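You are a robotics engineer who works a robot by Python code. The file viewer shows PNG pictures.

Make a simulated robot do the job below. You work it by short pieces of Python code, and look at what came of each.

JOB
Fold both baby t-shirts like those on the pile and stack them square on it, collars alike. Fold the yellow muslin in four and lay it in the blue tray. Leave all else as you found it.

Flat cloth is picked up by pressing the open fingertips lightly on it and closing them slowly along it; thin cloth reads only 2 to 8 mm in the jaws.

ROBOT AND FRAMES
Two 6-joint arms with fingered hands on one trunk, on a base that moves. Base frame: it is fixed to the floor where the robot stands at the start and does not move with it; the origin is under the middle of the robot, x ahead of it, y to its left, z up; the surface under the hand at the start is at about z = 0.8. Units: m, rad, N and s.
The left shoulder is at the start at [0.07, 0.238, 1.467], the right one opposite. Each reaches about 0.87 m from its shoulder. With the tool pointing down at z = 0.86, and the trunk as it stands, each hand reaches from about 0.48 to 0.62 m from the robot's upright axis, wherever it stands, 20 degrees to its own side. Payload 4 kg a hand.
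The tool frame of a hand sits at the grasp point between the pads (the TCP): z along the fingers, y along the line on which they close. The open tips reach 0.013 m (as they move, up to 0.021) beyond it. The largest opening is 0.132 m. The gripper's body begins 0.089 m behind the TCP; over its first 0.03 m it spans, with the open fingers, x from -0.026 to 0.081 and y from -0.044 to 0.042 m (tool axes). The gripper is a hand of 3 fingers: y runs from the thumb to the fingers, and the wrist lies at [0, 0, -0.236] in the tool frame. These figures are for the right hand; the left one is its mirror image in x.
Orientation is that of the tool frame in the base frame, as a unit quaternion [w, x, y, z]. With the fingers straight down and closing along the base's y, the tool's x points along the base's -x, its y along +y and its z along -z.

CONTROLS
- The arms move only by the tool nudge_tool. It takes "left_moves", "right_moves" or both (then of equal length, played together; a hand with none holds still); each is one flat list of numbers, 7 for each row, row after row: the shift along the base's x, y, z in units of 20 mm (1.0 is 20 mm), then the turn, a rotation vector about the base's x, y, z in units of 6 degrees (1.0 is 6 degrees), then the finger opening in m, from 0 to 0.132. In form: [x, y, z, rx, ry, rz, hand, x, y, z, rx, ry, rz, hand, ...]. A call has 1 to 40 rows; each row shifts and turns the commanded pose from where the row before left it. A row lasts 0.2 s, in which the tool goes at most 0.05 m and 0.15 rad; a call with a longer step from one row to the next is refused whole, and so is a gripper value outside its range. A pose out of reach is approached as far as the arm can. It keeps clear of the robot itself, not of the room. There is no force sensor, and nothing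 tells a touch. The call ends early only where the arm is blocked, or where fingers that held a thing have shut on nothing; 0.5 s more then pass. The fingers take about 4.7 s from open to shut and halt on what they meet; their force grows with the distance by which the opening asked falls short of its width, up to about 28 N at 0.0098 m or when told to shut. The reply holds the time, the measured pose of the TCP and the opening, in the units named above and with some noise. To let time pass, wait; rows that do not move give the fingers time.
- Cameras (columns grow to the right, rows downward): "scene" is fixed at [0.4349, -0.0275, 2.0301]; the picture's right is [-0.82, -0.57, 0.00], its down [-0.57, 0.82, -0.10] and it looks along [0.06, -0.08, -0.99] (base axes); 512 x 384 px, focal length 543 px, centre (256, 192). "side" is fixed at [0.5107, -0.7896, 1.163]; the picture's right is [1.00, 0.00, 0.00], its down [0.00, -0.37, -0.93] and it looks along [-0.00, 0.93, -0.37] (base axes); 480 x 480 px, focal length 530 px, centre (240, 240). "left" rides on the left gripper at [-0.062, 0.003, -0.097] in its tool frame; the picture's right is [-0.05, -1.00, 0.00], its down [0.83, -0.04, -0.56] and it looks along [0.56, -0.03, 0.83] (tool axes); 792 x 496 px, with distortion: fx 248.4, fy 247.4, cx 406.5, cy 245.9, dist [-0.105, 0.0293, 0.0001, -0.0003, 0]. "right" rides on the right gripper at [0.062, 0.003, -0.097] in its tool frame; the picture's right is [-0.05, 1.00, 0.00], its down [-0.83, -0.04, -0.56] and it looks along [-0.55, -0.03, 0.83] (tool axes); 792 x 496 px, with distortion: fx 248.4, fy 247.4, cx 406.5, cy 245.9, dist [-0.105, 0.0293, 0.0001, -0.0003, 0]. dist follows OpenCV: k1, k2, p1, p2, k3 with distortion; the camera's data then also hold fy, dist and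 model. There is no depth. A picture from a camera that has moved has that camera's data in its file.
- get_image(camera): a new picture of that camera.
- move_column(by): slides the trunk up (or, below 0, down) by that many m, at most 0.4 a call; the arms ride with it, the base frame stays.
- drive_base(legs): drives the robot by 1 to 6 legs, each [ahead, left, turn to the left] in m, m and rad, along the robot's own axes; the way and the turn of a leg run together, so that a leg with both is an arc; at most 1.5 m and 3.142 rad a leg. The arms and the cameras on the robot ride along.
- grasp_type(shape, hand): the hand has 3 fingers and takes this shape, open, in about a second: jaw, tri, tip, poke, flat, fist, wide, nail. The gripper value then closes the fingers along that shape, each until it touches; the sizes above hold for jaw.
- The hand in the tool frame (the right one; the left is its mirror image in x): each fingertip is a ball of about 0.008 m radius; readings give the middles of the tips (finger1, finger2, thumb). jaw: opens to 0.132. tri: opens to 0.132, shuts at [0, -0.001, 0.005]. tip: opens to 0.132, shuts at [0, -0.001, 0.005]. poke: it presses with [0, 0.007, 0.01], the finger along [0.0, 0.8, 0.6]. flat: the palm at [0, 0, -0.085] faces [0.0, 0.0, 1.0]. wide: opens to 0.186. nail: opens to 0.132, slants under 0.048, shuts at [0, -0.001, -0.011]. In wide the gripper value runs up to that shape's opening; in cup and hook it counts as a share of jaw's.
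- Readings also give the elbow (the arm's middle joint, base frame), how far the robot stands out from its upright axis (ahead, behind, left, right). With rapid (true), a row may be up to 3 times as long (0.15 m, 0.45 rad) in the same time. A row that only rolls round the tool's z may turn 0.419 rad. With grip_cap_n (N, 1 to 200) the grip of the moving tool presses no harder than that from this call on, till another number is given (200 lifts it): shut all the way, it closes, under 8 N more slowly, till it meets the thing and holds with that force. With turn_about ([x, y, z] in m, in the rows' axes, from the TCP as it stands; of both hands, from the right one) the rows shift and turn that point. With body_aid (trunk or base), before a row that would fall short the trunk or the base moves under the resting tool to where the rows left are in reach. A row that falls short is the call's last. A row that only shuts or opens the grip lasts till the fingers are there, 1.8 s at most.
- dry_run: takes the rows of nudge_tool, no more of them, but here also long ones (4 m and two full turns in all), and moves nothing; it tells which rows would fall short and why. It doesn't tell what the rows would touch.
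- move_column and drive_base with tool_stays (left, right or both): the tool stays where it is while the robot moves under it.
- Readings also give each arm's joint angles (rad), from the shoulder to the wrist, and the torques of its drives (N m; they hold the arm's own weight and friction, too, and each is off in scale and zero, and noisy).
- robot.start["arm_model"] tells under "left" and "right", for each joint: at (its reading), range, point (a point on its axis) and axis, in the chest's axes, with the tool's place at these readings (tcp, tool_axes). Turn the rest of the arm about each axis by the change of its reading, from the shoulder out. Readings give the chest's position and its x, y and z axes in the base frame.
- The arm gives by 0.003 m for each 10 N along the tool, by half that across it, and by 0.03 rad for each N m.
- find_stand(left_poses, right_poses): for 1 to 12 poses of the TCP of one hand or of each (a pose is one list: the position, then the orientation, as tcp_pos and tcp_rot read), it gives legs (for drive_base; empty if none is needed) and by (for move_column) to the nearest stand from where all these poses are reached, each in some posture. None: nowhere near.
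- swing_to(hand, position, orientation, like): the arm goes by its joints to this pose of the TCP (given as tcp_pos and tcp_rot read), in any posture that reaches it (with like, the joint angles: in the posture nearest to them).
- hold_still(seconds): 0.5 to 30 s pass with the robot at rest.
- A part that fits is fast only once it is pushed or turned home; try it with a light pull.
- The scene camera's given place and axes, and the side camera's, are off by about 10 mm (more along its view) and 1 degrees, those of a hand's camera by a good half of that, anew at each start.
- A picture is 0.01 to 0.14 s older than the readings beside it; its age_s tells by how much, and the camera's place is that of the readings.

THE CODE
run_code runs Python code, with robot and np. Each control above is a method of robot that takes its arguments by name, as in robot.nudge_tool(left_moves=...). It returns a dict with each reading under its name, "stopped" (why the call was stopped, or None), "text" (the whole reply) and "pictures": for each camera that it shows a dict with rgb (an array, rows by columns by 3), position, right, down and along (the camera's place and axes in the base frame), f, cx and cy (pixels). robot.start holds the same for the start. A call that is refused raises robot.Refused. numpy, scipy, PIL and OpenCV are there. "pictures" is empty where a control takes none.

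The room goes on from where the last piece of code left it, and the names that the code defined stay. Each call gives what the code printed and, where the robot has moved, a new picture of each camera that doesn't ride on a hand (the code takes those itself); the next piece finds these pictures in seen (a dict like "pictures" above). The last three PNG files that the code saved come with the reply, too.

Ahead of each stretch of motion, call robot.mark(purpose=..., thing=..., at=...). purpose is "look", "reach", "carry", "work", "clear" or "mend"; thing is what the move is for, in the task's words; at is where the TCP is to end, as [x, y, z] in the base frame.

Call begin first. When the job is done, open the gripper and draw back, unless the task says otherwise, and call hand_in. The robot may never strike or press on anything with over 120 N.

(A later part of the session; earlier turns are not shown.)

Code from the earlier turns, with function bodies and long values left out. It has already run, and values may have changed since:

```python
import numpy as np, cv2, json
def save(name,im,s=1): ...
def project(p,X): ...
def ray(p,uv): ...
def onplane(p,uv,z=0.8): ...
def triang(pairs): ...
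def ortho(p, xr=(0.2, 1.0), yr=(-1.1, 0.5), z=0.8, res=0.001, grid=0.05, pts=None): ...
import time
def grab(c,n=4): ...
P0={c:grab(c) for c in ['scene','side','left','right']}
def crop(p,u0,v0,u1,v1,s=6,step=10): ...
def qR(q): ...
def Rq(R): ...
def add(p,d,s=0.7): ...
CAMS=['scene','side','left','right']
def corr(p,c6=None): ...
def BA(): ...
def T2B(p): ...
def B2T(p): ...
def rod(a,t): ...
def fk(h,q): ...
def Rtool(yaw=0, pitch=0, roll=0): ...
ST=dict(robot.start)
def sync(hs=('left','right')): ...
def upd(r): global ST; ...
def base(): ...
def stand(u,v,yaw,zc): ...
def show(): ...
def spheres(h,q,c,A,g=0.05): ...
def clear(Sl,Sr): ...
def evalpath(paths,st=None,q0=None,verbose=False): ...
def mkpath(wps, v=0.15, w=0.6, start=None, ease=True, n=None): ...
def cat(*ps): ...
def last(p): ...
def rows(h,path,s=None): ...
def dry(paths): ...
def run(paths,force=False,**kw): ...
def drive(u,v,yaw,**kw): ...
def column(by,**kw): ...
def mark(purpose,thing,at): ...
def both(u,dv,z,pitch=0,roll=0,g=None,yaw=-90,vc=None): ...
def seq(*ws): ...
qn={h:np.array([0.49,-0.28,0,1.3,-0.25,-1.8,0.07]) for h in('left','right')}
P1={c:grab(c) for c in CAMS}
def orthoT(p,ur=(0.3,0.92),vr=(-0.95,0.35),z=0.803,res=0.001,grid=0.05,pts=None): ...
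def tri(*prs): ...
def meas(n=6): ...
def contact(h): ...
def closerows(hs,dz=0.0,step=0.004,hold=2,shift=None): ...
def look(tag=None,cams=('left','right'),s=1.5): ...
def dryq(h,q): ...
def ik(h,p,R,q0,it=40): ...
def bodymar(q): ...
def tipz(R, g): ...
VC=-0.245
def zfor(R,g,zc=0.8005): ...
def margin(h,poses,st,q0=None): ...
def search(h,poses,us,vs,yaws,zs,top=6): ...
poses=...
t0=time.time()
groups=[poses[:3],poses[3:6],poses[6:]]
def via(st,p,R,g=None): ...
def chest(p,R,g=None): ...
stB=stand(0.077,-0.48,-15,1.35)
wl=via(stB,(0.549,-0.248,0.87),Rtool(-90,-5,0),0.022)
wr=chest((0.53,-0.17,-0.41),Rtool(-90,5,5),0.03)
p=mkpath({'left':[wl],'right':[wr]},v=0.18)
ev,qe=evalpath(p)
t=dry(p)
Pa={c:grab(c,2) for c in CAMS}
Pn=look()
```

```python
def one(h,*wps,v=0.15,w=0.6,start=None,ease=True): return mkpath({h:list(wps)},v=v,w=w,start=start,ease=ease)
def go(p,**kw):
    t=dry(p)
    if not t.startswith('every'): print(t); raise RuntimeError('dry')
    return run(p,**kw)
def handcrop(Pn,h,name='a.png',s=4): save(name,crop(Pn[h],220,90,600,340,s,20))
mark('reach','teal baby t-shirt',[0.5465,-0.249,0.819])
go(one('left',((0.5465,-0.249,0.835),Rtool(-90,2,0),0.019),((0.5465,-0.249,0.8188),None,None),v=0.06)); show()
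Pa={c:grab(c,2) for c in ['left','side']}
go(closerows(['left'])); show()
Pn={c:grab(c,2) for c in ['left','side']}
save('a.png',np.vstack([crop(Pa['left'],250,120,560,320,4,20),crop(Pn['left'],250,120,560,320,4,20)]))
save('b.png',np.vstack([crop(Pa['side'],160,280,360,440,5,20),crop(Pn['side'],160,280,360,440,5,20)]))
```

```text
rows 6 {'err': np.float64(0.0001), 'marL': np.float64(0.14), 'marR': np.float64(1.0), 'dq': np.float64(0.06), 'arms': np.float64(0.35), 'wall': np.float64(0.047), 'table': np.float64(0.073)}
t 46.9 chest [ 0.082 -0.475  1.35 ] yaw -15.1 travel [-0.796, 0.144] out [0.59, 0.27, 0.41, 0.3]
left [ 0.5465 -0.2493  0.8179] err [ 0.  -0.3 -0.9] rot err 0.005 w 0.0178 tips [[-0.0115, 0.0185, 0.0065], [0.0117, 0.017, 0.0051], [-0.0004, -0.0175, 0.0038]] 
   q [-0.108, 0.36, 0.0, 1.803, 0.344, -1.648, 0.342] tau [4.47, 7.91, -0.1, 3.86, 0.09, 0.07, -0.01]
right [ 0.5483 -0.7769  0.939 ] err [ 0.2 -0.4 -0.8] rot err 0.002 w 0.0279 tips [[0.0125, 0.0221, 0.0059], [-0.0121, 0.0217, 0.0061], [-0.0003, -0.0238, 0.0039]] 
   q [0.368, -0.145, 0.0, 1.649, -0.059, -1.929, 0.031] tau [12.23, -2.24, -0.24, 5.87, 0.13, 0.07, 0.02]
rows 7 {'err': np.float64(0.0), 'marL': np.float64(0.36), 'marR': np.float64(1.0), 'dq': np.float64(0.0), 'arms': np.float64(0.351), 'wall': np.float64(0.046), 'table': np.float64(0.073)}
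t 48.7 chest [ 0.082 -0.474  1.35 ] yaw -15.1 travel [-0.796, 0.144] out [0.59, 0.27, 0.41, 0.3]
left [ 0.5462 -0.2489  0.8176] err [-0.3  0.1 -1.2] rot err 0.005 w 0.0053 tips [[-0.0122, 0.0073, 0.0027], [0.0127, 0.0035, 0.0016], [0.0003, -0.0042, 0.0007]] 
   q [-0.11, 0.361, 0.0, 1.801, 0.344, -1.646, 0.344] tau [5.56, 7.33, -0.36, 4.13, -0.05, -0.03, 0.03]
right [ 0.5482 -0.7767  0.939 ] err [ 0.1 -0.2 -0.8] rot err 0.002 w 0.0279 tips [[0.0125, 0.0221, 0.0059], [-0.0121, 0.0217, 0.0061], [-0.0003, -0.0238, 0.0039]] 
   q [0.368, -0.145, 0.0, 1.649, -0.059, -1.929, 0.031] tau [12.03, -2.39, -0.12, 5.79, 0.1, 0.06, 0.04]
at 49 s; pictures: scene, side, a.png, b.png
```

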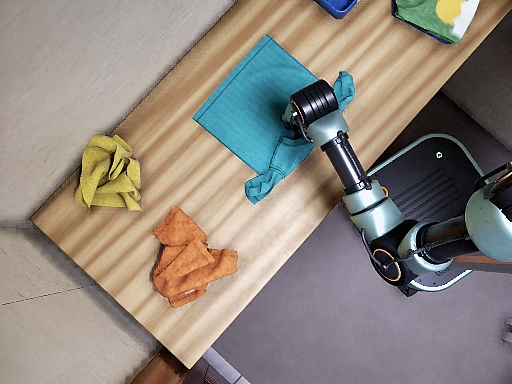

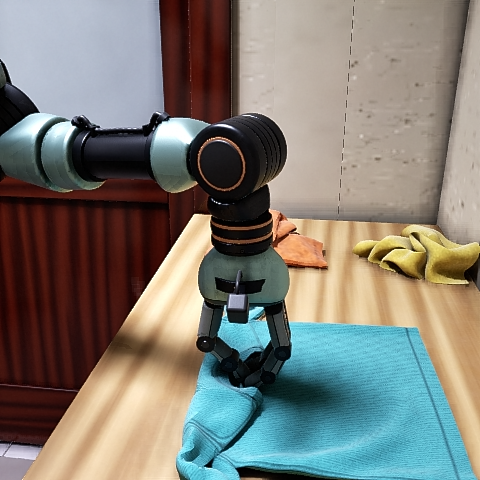

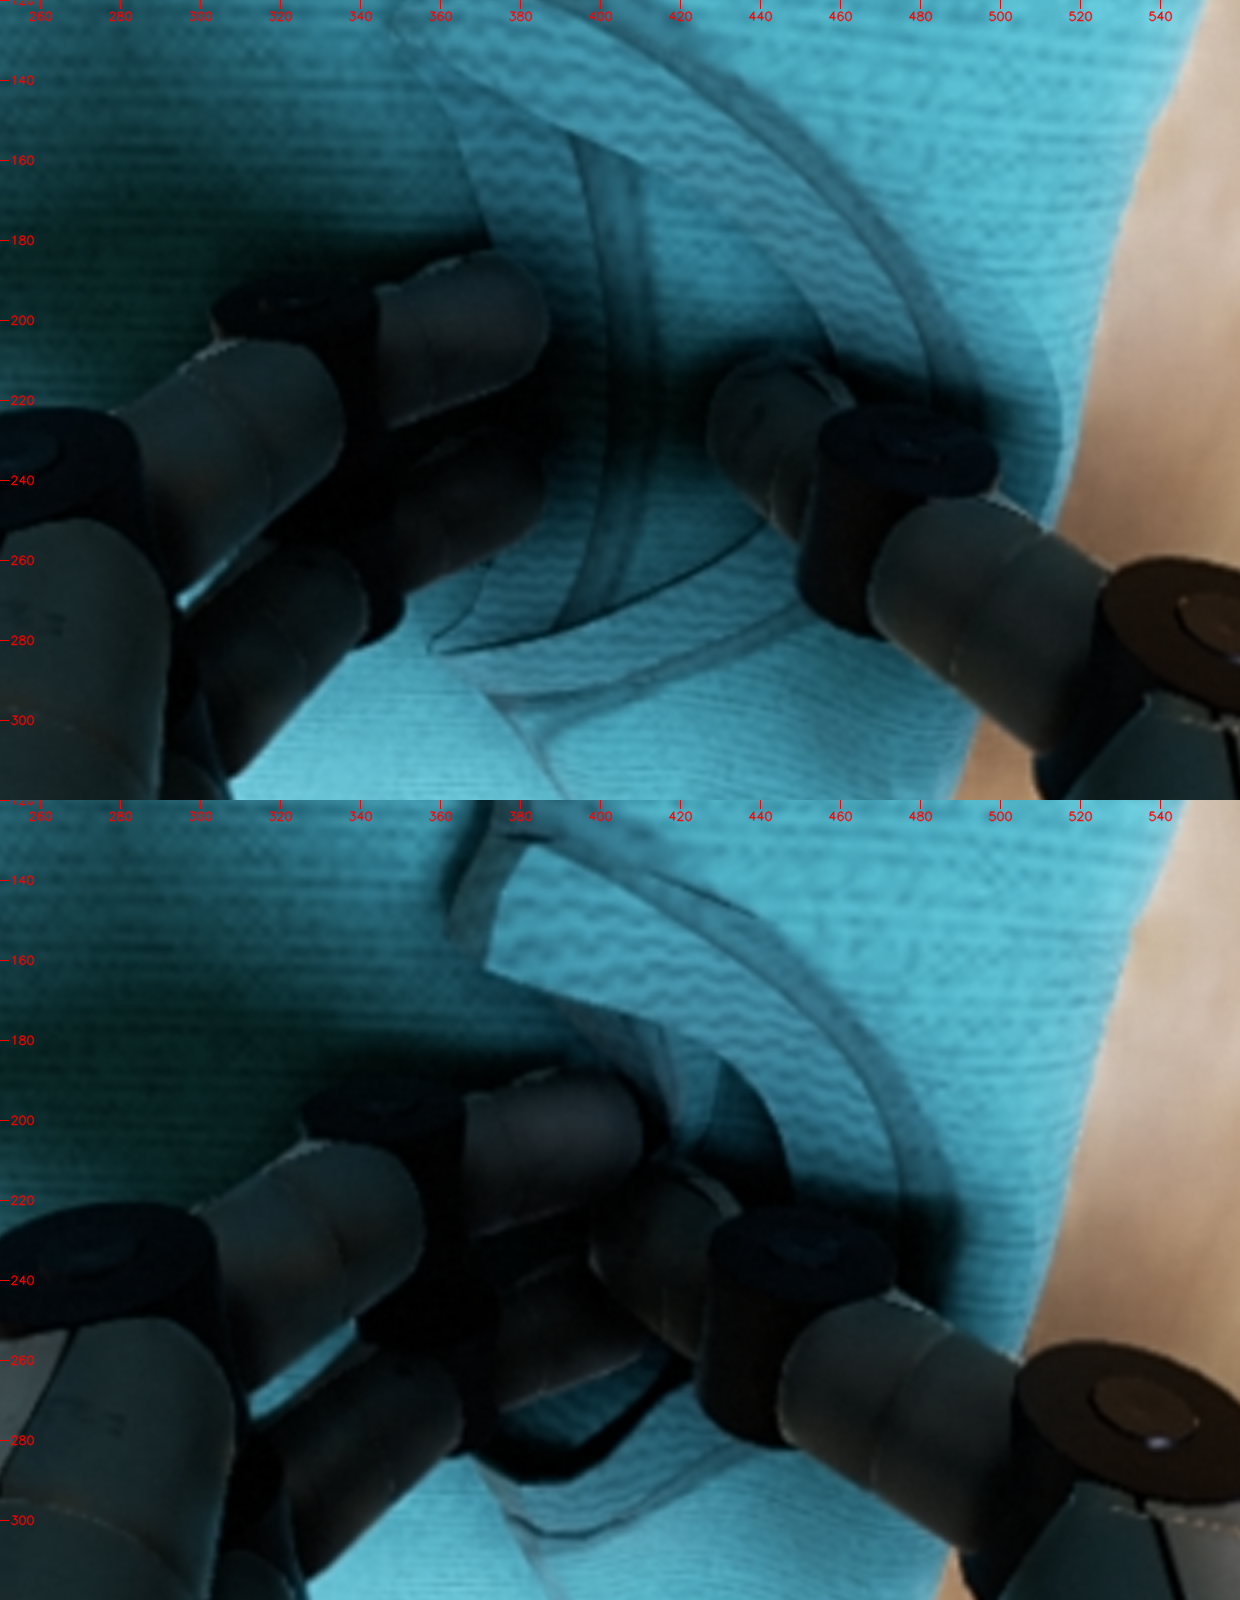

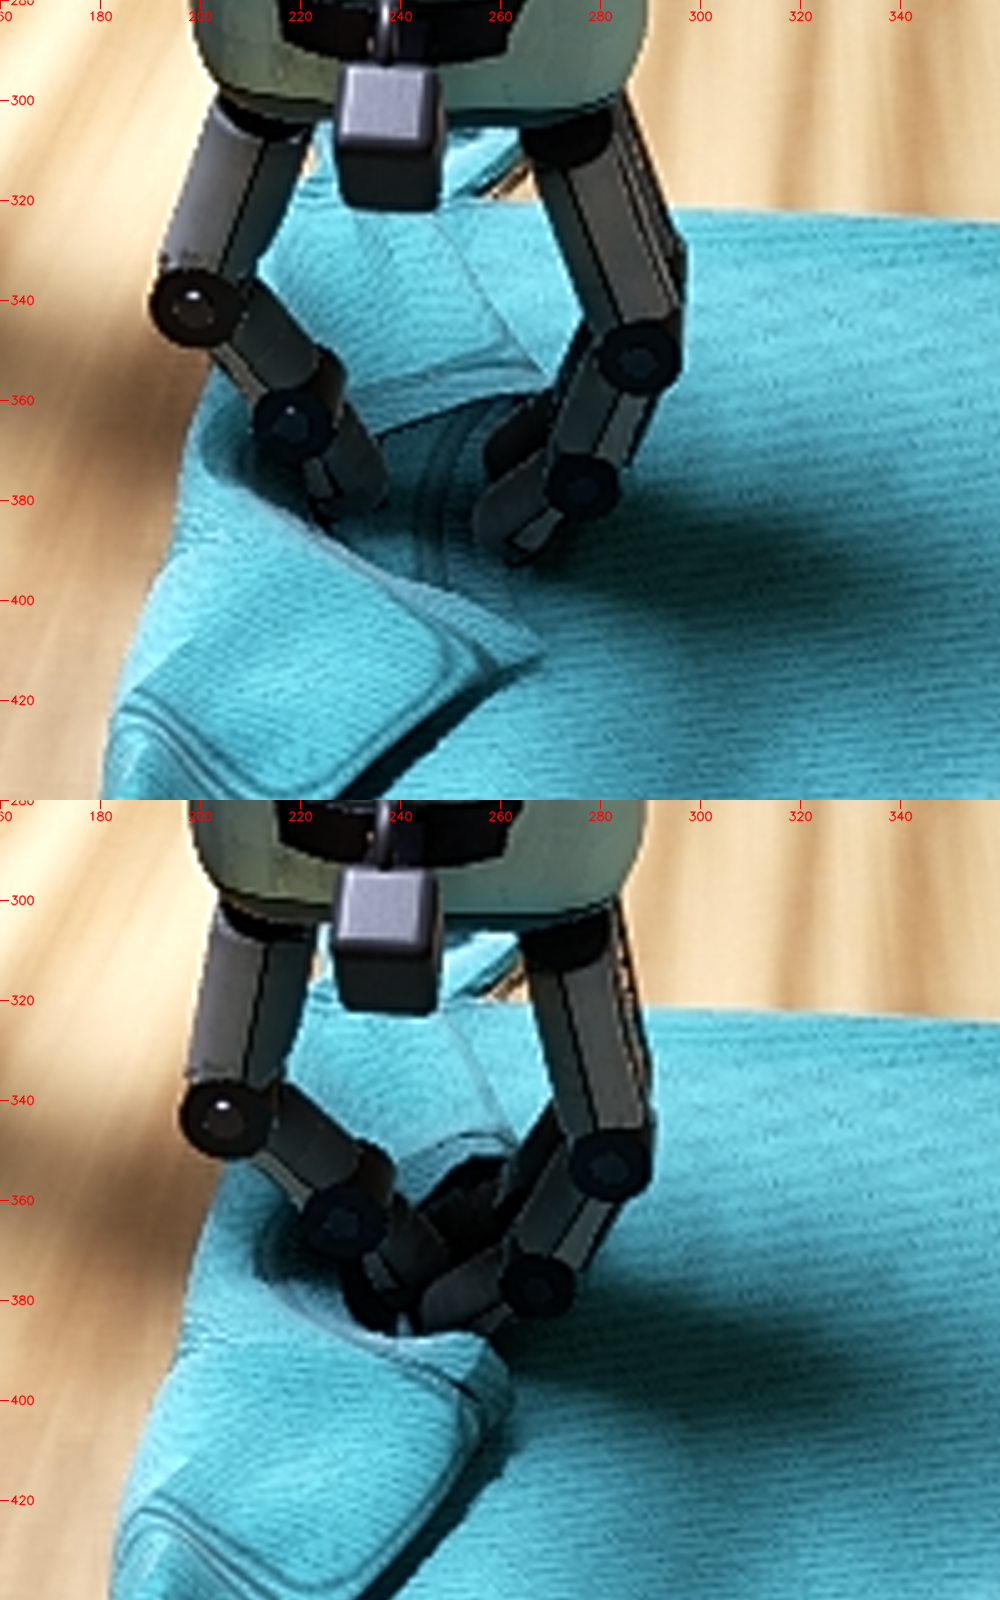

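```python
mark('work','teal baby t-shirt',[0.43,-0.249,0.824])
go(one('left',((0.528,-0.249,0.842),Rtool(-90,8,0),None),((0.485,-0.249,0.855),Rtool(-90,18,0),None),((0.448,-0.249,0.842),Rtool(-90,27,0),None),((0.428,-0.249,0.824),Rtool(-90,32,0),None),v=0.1)); show()
Pn=look(cams=('left',)); save('b.png',Pn['side']['rgb'],2); save('c.png',orthoT(Pn['scene'],(0.3,0.9),(-0.6,0.1),res=0.0007))
```

```text
rows 9 {'err': np.float64(0.0), 'marL': np.float64(0.04), 'marR': np.float64(1.0), 'dq': np.float64(0.15), 'arms': np.float64(0.343), 'wall': np.float64(0.046), 'table': np.float64(0.064)}
t 51.0 chest [ 0.08  -0.474  1.35 ] yaw -15.1 travel [-0.796, 0.144] out [0.59, 0.27, 0.37, 0.3]
left [ 0.4283 -0.2495  0.8231] err [ 0.3 -0.5 -0.9] rot err 0.007 w 0.0046 tips [[-0.0122, 0.0073, 0.0027], [0.0127, 0.0035, 0.0016], [0.0003, -0.0042, 0.0007]] 
   q [-0.843, 0.234, 0.0, 2.206, -0.131, -0.846, 0.543] tau [-3.77, 3.6, -0.31, 4.03, -0.22, 0.31, 0.04]
right [ 0.5483 -0.7769  0.9389] err [ 0.2 -0.4 -0.9] rot err 0.002 w 0.0279 tips [[0.0125, 0.0221, 0.0059], [-0.0121, 0.0217, 0.0061], [-0.0003, -0.0238, 0.0039]] 
   q [0.372, -0.145, 0.0, 1.642, -0.058, -1.927, 0.031] tau [12.12, -2.13, -0.28, 6.28, 0.11, 0.06, 0.04]
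at 51 s; pictures: scene, side, a.png, b.png, c.png
```

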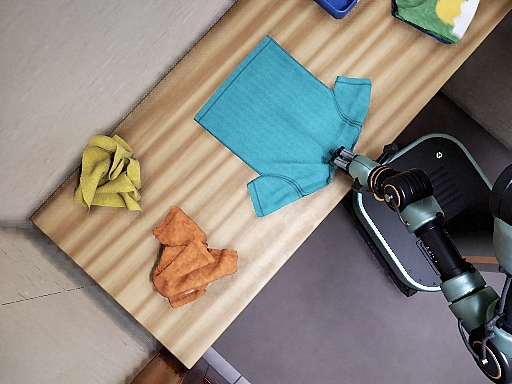

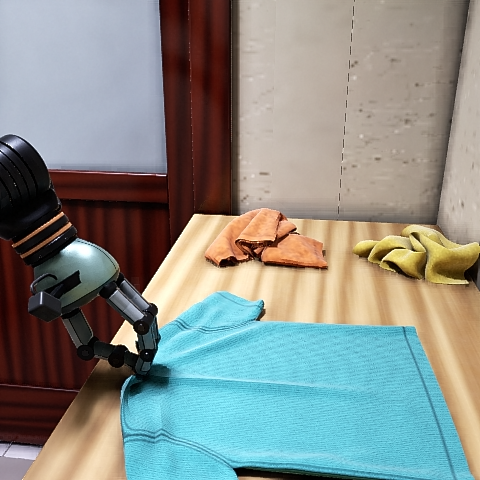

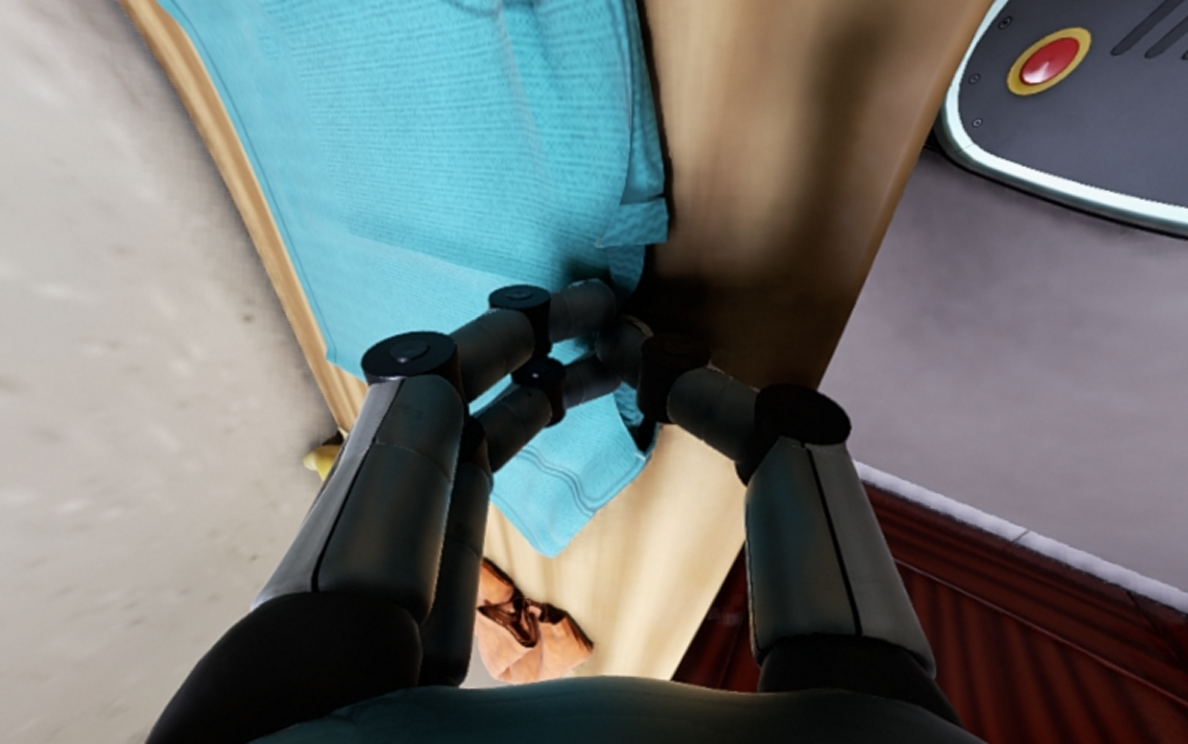

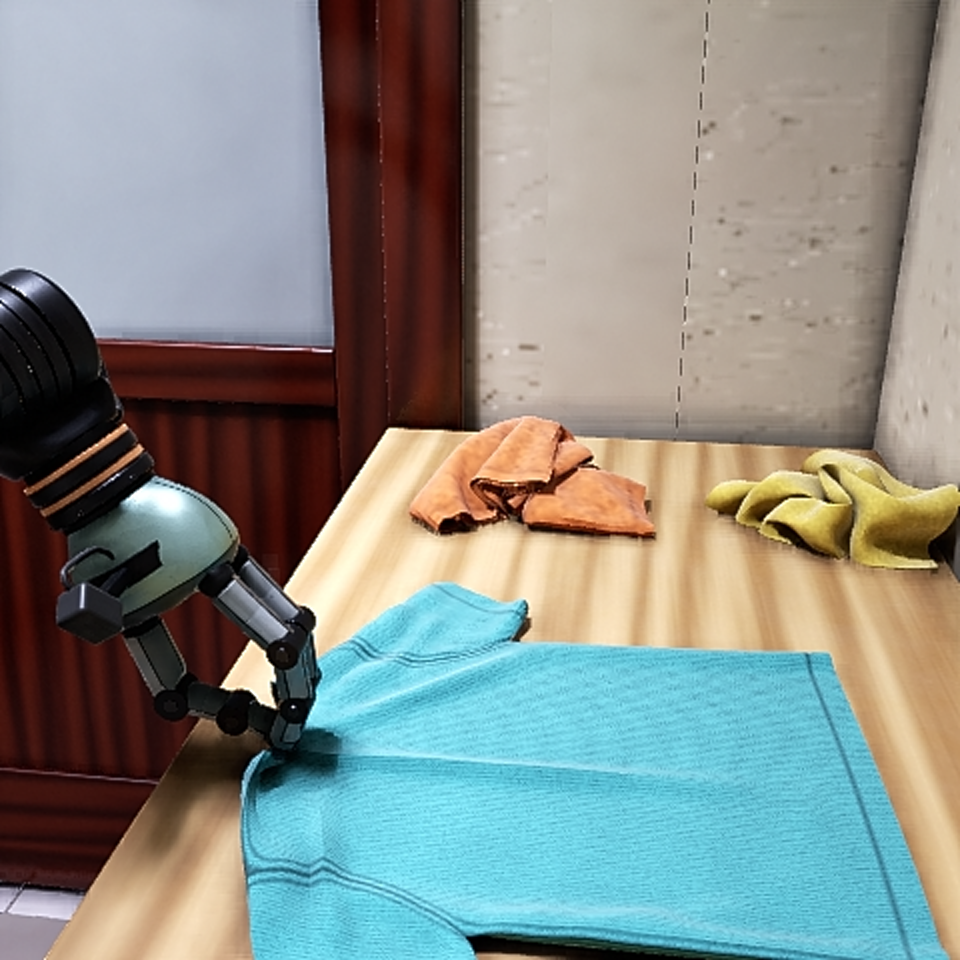

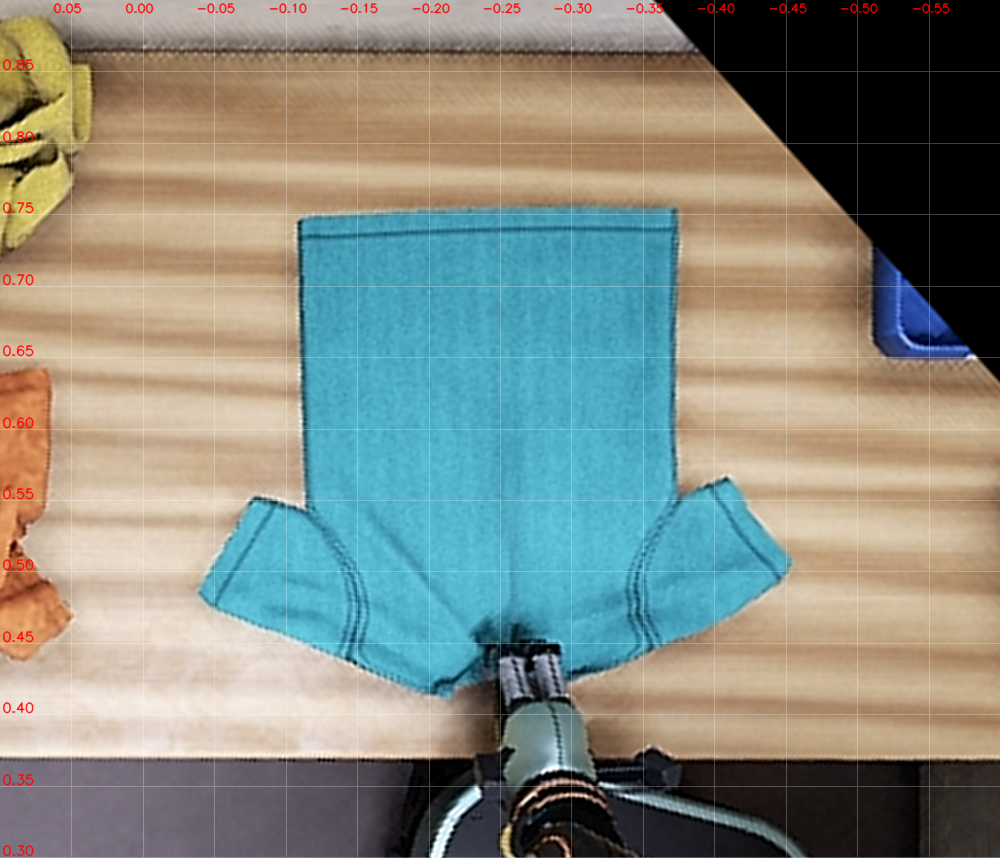

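```python
mark('clear','teal baby t-shirt',[0.418,-0.249,0.85])
p1=one('left',((0.422,-0.249,0.829),None,0.02),((0.418,-0.245,0.852),Rtool(-90,28,0),0.026),v=0.08)
go(p1)
mark('reach','teal baby t-shirt',[0.512,-0.078,0.85])
go(one('left',((0.47,-0.15,0.885),Rtool(-140,12,0),0.024),((0.512,-0.078,0.85),Rtool(-180,0,0),0.024),v=0.15,w=0.7)); show()
Pn=look(cams=('left',)); save('b.png',orthoT(Pn['left'],(0.4,0.8),(-0.4,0.05),res=0.0005,z=0.805,grid=0.02)); save('c.png',orthoT(Pn['scene'],(0.3,0.9),(-0.6,0.1),res=0.0007))
```

```text
rows 6 {'err': np.float64(0.0), 'marL': np.float64(0.04), 'marR': np.float64(1.0), 'dq': np.float64(0.1), 'arms': np.float64(0.342), 'wall': np.float64(0.046), 'table': np.float64(0.064)}
left hand would fall short: row 6, 7, 8, 9, 10, 11 (row 6: the arm can't take that pose from this posture; short by 0.015 m and 0.122 rad; another posture of the arm reaches the last pose; with body_aid the robot looks for a place from which the rows are in reach)
left fingertips at the last pose, as now bent (base frame): [[0.485, -0.158, 0.844], [0.509, -0.16, 0.844], [0.502, -0.116, 0.845]]
Traceback (most recent call last):
  File "code29", line 6, in <module>
    go(one('left',((0.47,-0.15,0.885),Rtool(-140,12,0),0.024),((0.512,-0.078,0.85),Rtool(-180,0,0),0.024),v=0.15,w=0.7)); show()
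    ~~^^^^^^^^^^^^^^^^^^^^^^^^^^^^^^^^^^^^^^^^^^^^^^^^^^^^^^^^^^^^^^^^^^^^^^^^^^^^^^^^^^^^^^^^^^^^^^^^^^^^^^^^^^^^^^^^^^
  File "code27", line 5, in go
    if not t.startswith('every'): print(t); raise RuntimeError('dry')
                                            ^^^^^^^^^^^^^^^^^^^^^^^^^
RuntimeError: dry
at 53 s; pictures: scene, side
```

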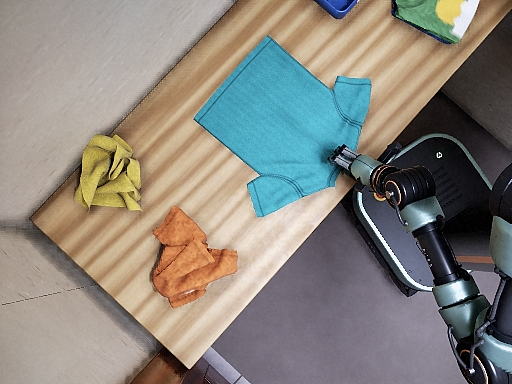

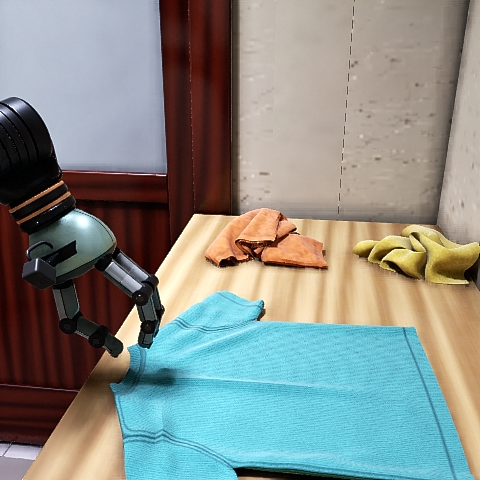

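```python
def qat(h,p,R,st=None,q0=None):
    c,A=st or base(); q,e,m=ik(h,A.T@(np.array(p)-c),A.T@R,np.array(ST[h+'_joint angles']) if q0 is None else q0,100); return np.round(q,2),round(float(e),4),round(float(m),2)
for p_,R_ in [((0.47,-0.15,0.885),Rtool(-140,12,0)),((0.47,-0.15,0.87),Rtool(-140,15,15)),((0.512,-0.078,0.85),Rtool(-180,0,0)),((0.512,-0.078,0.845),Rtool(-180,5,10)),((0.512,-0.078,0.814),Rtool(-180,0,0)),((0.512,-0.1,0.85),Rtool(-180,0,8)),((0.512,-0.17,0.875),Rtool(-180,0,15)),((0.512,-0.245,0.828),Rtool(-180,0,25)),((0.512,-0.26,0.86),Rtool(-180,0,25))]:
    print(p_,qat('left',p_,R_,q0=np.array([0,0.4,0,1.8,0.4,-1.7,-1.0])))
```

```text
(0.47, -0.15, 0.885) (array([-1.  ,  1.73,  0.  ,  2.21,  0.64, -0.7 ,  0.59]), 0.0253, 0.15)
(0.47, -0.15, 0.87) (array([-0.61,  0.75,  0.  ,  2.23,  0.23, -1.45, -0.17]), 0.0, 0.28)
(0.512, -0.078, 0.85) (array([-0.51,  1.16,  0.  ,  1.79,  1.06, -1.16, -1.08]), 0.0, 0.64)
(0.512, -0.078, 0.845) (array([-0.49,  1.02,  0.  ,  1.89,  0.71, -1.29, -0.97]), 0.0, 0.62)
(0.512, -0.078, 0.814) (array([-0.41,  0.97,  0.  ,  1.69,  0.93, -1.23, -1.2 ]), 0.0, 0.74)
(0.512, -0.1, 0.85) (array([-0.37,  0.92,  0.  ,  1.87,  0.73, -1.46, -1.05]), 0.0001, 0.55)
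(0.512, -0.17, 0.875) (array([-0.2 ,  0.53,  0.  ,  2.  ,  0.28, -1.86, -1.15]), 0.0, 0.14)
(0.512, -0.245, 0.828) (array([-0.09, -0.  ,  0.  ,  1.8 , -0.44, -1.81, -1.39]), 0.0, 0.02)
(0.512, -0.26, 0.86) (array([-0.07, -0.06,  0.  ,  1.88, -0.51, -1.89, -1.45]), 0.0, -0.03)
at 53 s; pictures: none, as the robot has not moved
```

```python
go(one('left',((0.475,-0.165,0.862),Rtool(-140,12,12),0.024),((0.512,-0.078,0.842),Rtool(-180,0,2),0.024),v=0.15,w=0.7)); show()
Pn=look(cams=('left',)); save('b.png',orthoT(Pn['left'],(0.4,0.8),(-0.4,0.05),res=0.0005,z=0.805,grid=0.02)); save('c.png',orthoT(Pn['scene'],(0.3,0.9),(-0.6,0.1),res=0.0007))
```

```text
rows 14 {'err': np.float64(0.0002), 'marL': np.float64(0.18), 'marR': np.float64(1.0), 'dq': np.float64(0.23), 'arms': np.float64(0.35), 'wall': np.float64(0.046), 'table': np.float64(0.096)}
t 57.1 chest [ 0.082 -0.473  1.35 ] yaw -15.1 travel [-0.796, 0.144] out [0.59, 0.27, 0.6, 0.3]
left [ 0.5123 -0.079   0.8403] err [ 0.3 -1.  -1.7] rot err 0.005 w 0.025 tips [[-0.0115, 0.0202, 0.0056], [0.0128, 0.0192, 0.0051], [0.0003, -0.0221, 0.0033]] 
   q [-0.476, 1.091, 0.0, 1.792, 0.976, -1.222, -1.087] tau [2.9, 17.24, -0.12, 2.35, -0.16, -0.05, 0.06]
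right [ 0.5482 -0.7764  0.939 ] err [ 0.1  0.1 -0.8] rot err 0.000 w 0.0279 tips [[0.0125, 0.0221, 0.0059], [-0.0121, 0.0217, 0.0061], [-0.0003, -0.0238, 0.0039]] 
   q [0.368, -0.145, 0.0, 1.648, -0.058, -1.929, 0.031] tau [12.32, -2.69, -0.54, 5.89, 0.12, 0.09, 0.08]
at 57 s; pictures: scene, side, a.png, b.png, c.png
```

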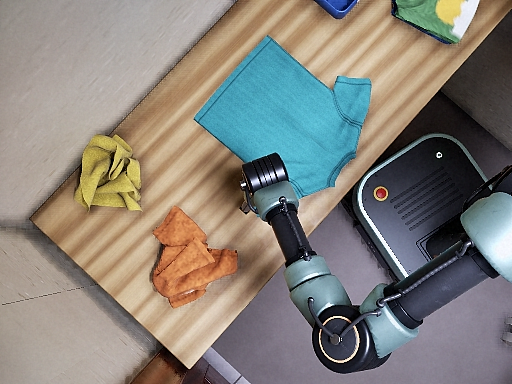

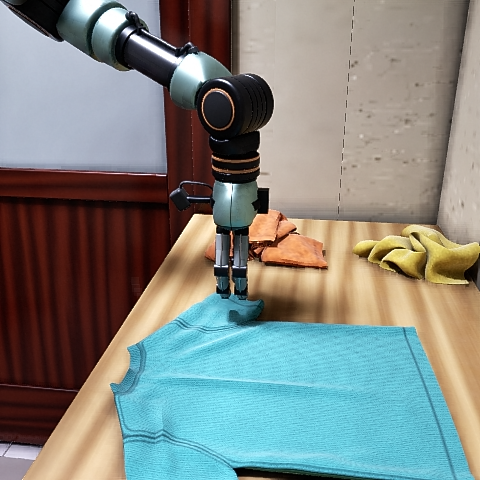

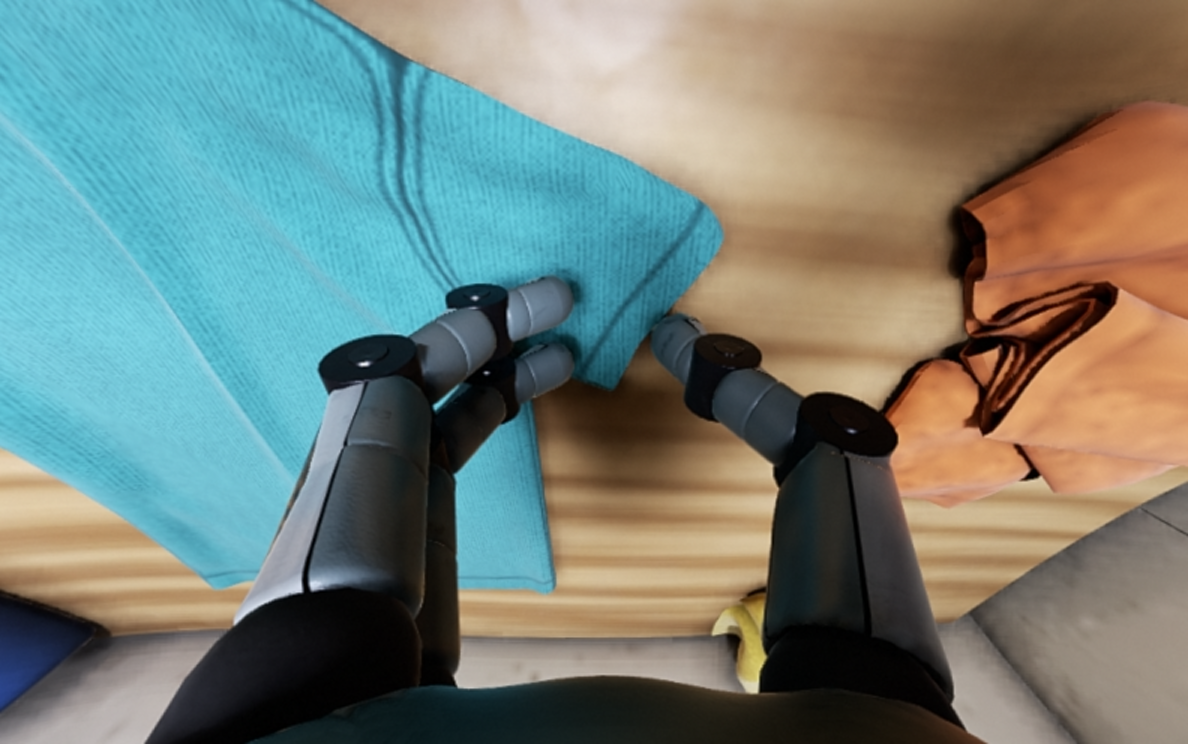

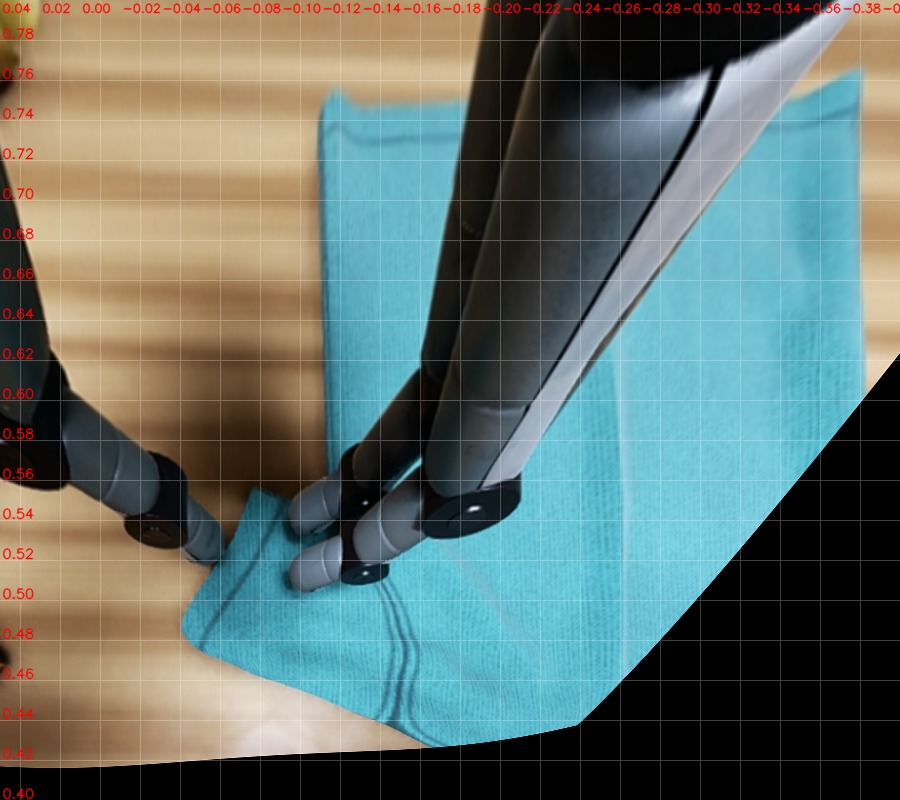

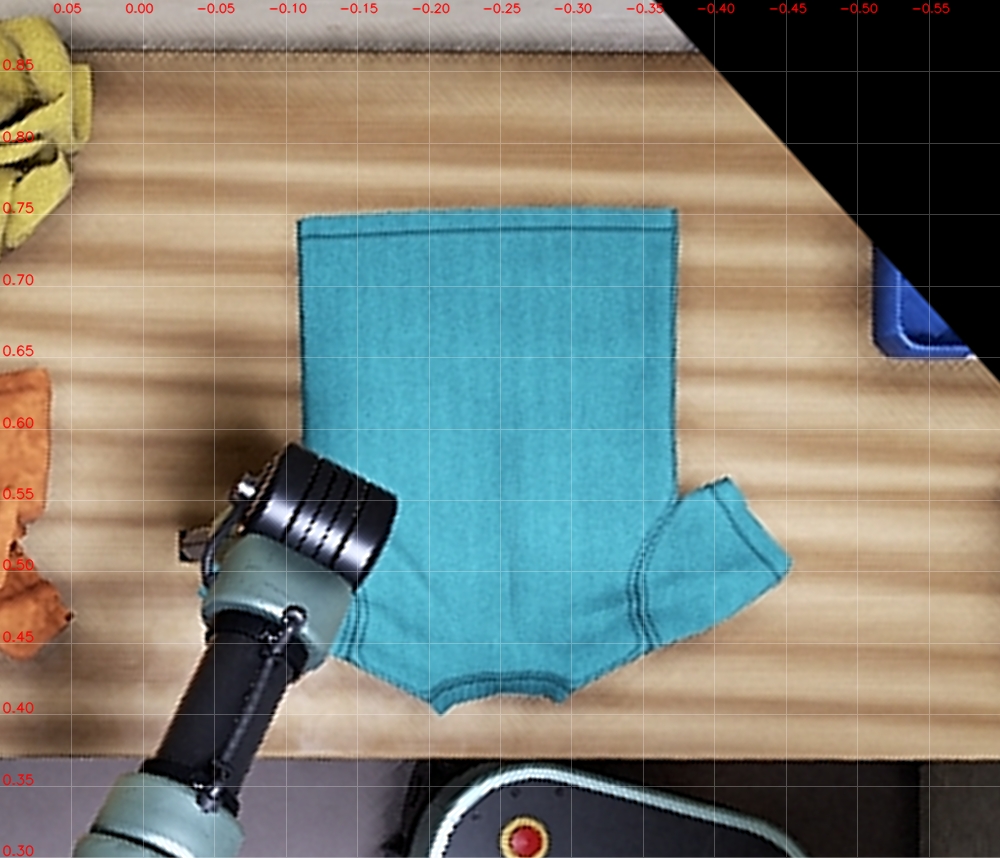

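```python
def pinch(h,p,R,g=None,v=0.06,shift=None):
    a=one(h,(p,R,g),v=v); go(a); z=B2T(ST[h+'_tcp_pos'])[2]
    go(closerows([h],shift=None if shift is None else {h:shift})); print('touch z %.4f'%z,'width',ST[h+'_gripper_width'],ST[h+'_fingertips'])
    return ST[h+'_gripper_width']
wd=pinch('left',(0.514,-0.081,0.8142),Rtool(-180,0,0))
assert wd>0.002
mark('work','teal baby t-shirt',[0.514,-0.24,0.828])
go(one('left',((0.514,-0.10,0.848),Rtool(-180,0,5),None),((0.514,-0.16,0.872),Rtool(-180,0,13),None),((0.514,-0.215,0.855),Rtool(-180,0,20),None),((0.514,-0.240,0.828),Rtool(-180,0,24),None),v=0.11)); show()
Pn=look(cams=('left',)); save('b.png',Pn['side']['rgb'],2); save('c.png',orthoT(Pn['scene'],(0.3,0.9),(-0.6,0.1),res=0.0007))
```

```text
rows 4 {'err': np.float64(0.0001), 'marL': np.float64(0.7), 'marR': np.float64(1.0), 'dq': np.float64(0.04), 'arms': np.float64(0.351), 'wall': np.float64(0.047), 'table': np.float64(0.068)}
rows 8 {'err': np.float64(0.0002), 'marL': np.float64(0.75), 'marR': np.float64(1.0), 'dq': np.float64(0.0), 'arms': np.float64(0.351), 'wall': np.float64(0.046), 'table': np.float64(0.068)}
touch z 0.8156 width 0.0059 [[-0.0126, 0.0054, 0.0034], [0.0122, 0.0063, 0.0028], [0.0012, -0.0056, 0.0009]]
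rows 10 {'err': np.float64(0.0001), 'marL': np.float64(0.05), 'marR': np.float64(1.0), 'dq': np.float64(0.22), 'arms': np.float64(0.292), 'wall': np.float64(0.047), 'table': np.float64(0.074)}
t 63.2 chest [ 0.081 -0.475  1.35 ] yaw -15.1 travel [-0.796, 0.144] out [0.59, 0.27, 0.38, 0.3]
left [ 0.5143 -0.2411  0.8277] err [ 0.3 -1.1 -0.3] rot err 0.002 w 0.0057 tips [[-0.0126, 0.0054, 0.0034], [0.0122, 0.0063, 0.0028], [0.0012, -0.0056, 0.0009]] 
   q [-0.105, 0.03, 0.0, 1.82, -0.384, -1.81, -1.381] tau [5.53, 2.26, -0.19, 4.37, -0.39, -0.22, 0.03]
right [ 0.548  -0.7768  0.9389] err [-0.1 -0.3 -0.9] rot err 0.002 w 0.0279 tips [[0.0125, 0.0221, 0.0059], [-0.0121, 0.0217, 0.0061], [-0.0003, -0.0238, 0.0039]] 
   q [0.368, -0.147, 0.0, 1.649, -0.059, -1.929, 0.031] tau [12.47, -1.76, -0.22, 5.79, 0.13, 0.07, 0.09]
at 63 s; pictures: scene, side, a.png, b.png, c.png
```

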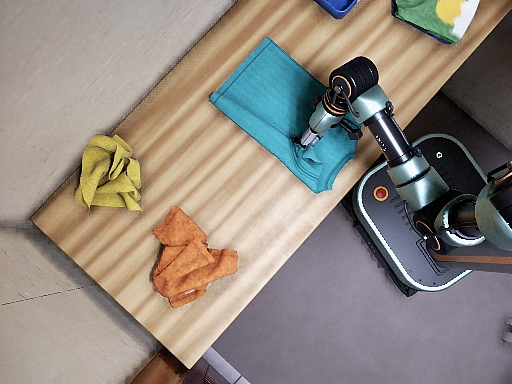

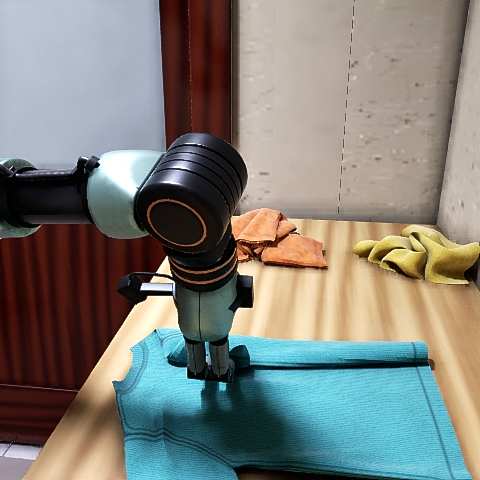

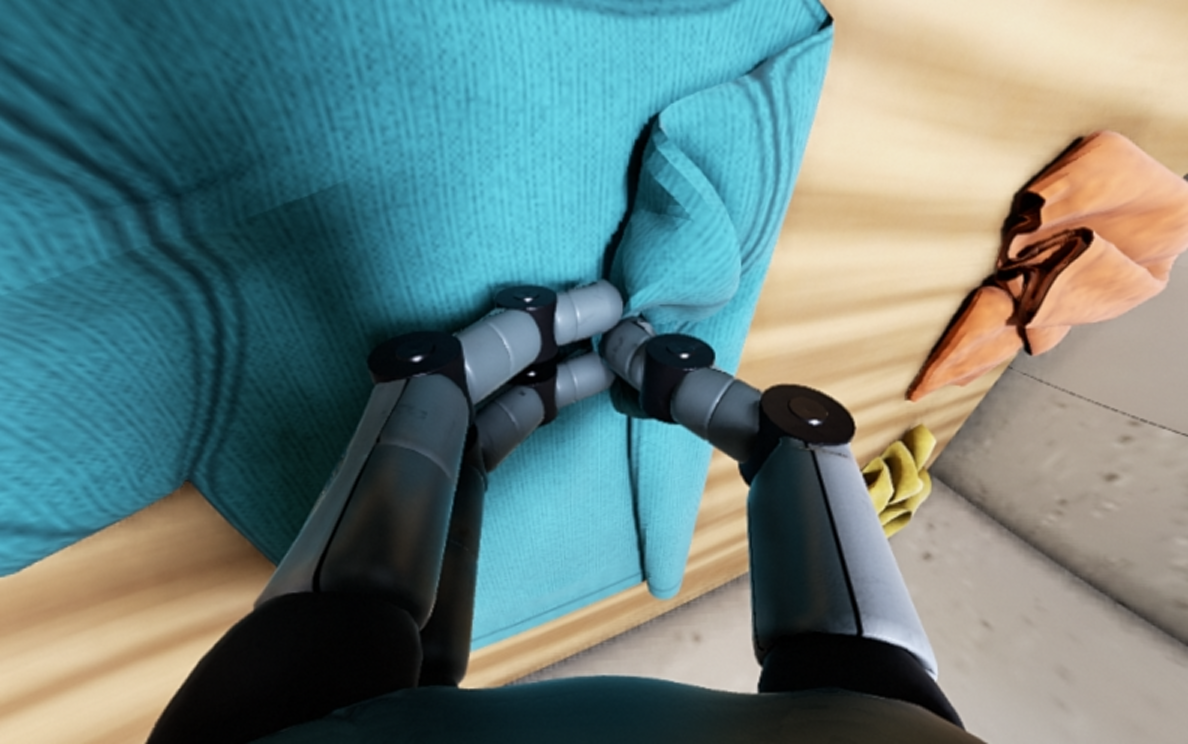

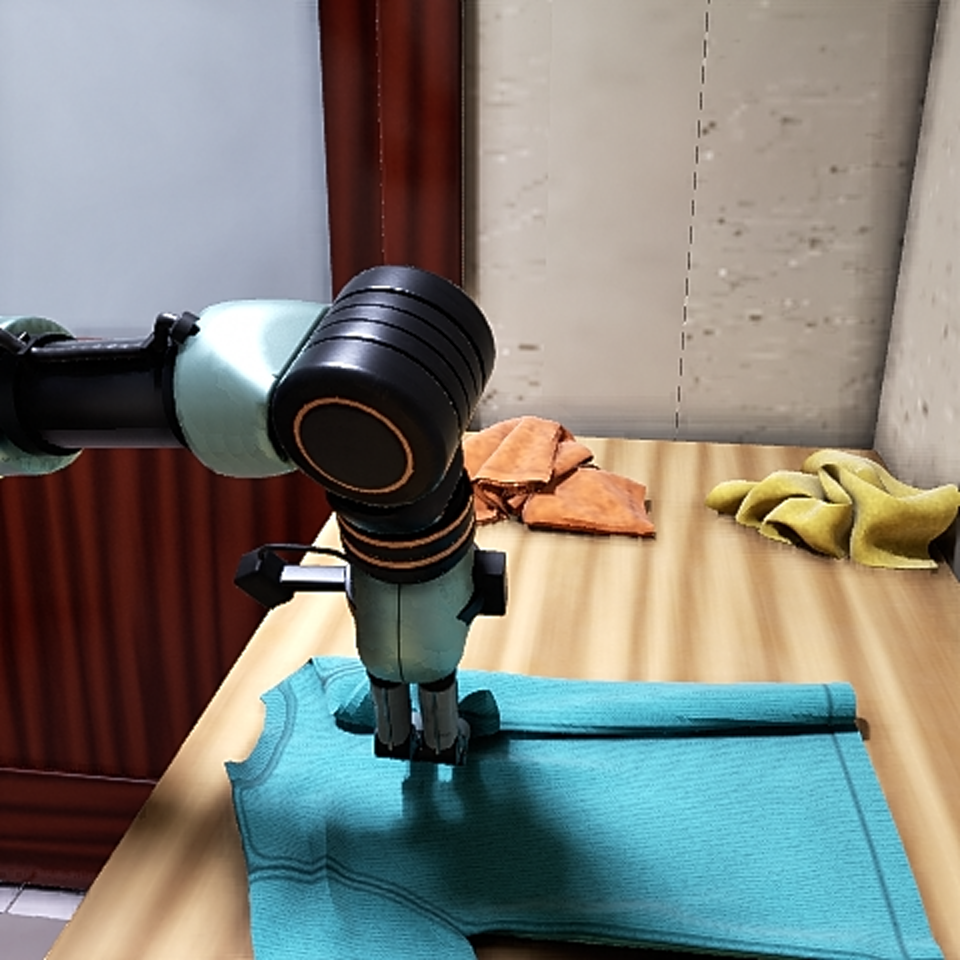

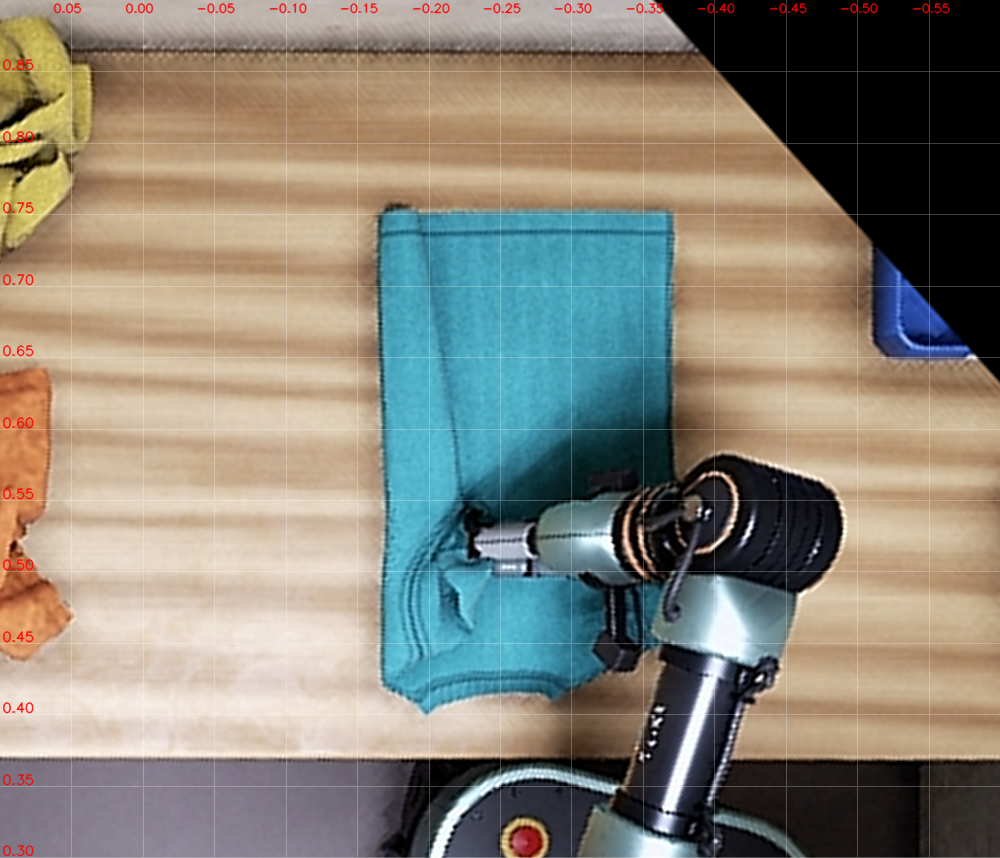

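```python
mark('clear','teal baby t-shirt',[0.52,-0.255,0.865])
go(one('left',((0.514,-0.244,0.831),None,0.022),((0.516,-0.254,0.862),Rtool(-180,0,20),0.026),((0.62,-0.23,0.88),Rtool(-180,0,8),0.026),v=0.12)); show()
Pn=look(cams=('left',)); save('b.png',Pn['side']['rgb'],2); save('c.png',orthoT(Pn['scene'],(0.3,0.9),(-0.6,0.1),res=0.0007))
```

```text
rows 11 {'err': np.float64(0.0), 'marL': np.float64(0.04), 'marR': np.float64(1.0), 'dq': np.float64(0.12), 'arms': np.float64(0.289), 'wall': np.float64(0.046), 'table': np.float64(0.074)}
t 65.9 chest [ 0.082 -0.474  1.35 ] yaw -15.1 travel [-0.796, 0.144] out [0.59, 0.27, 0.44, 0.3]
left [ 0.6203 -0.2312  0.8796] err [ 0.3 -1.2 -0.4] rot err 0.005 w 0.0267 tips [[-0.0127, 0.0207, 0.0052], [0.0121, 0.021, 0.0042], [-0.0003, -0.022, 0.0038]] 
   q [0.183, 0.333, 0.0, 1.662, 0.201, -1.88, -1.318] tau [8.5, 8.1, 0.01, 3.98, -0.29, 0.01, 0.03]
right [ 0.5482 -0.7767  0.939 ] err [ 0.1 -0.2 -0.8] rot err 0.000 w 0.0279 tips [[0.0125, 0.0221, 0.0059], [-0.0121, 0.0217, 0.0061], [-0.0003, -0.0238, 0.0039]] 
   q [0.367, -0.147, 0.0, 1.653, -0.059, -1.929, 0.031] tau [11.48, -2.7, -0.16, 5.94, 0.08, 0.05, 0.09]
at 66 s; pictures: scene, side, a.png, b.png, c.png
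```

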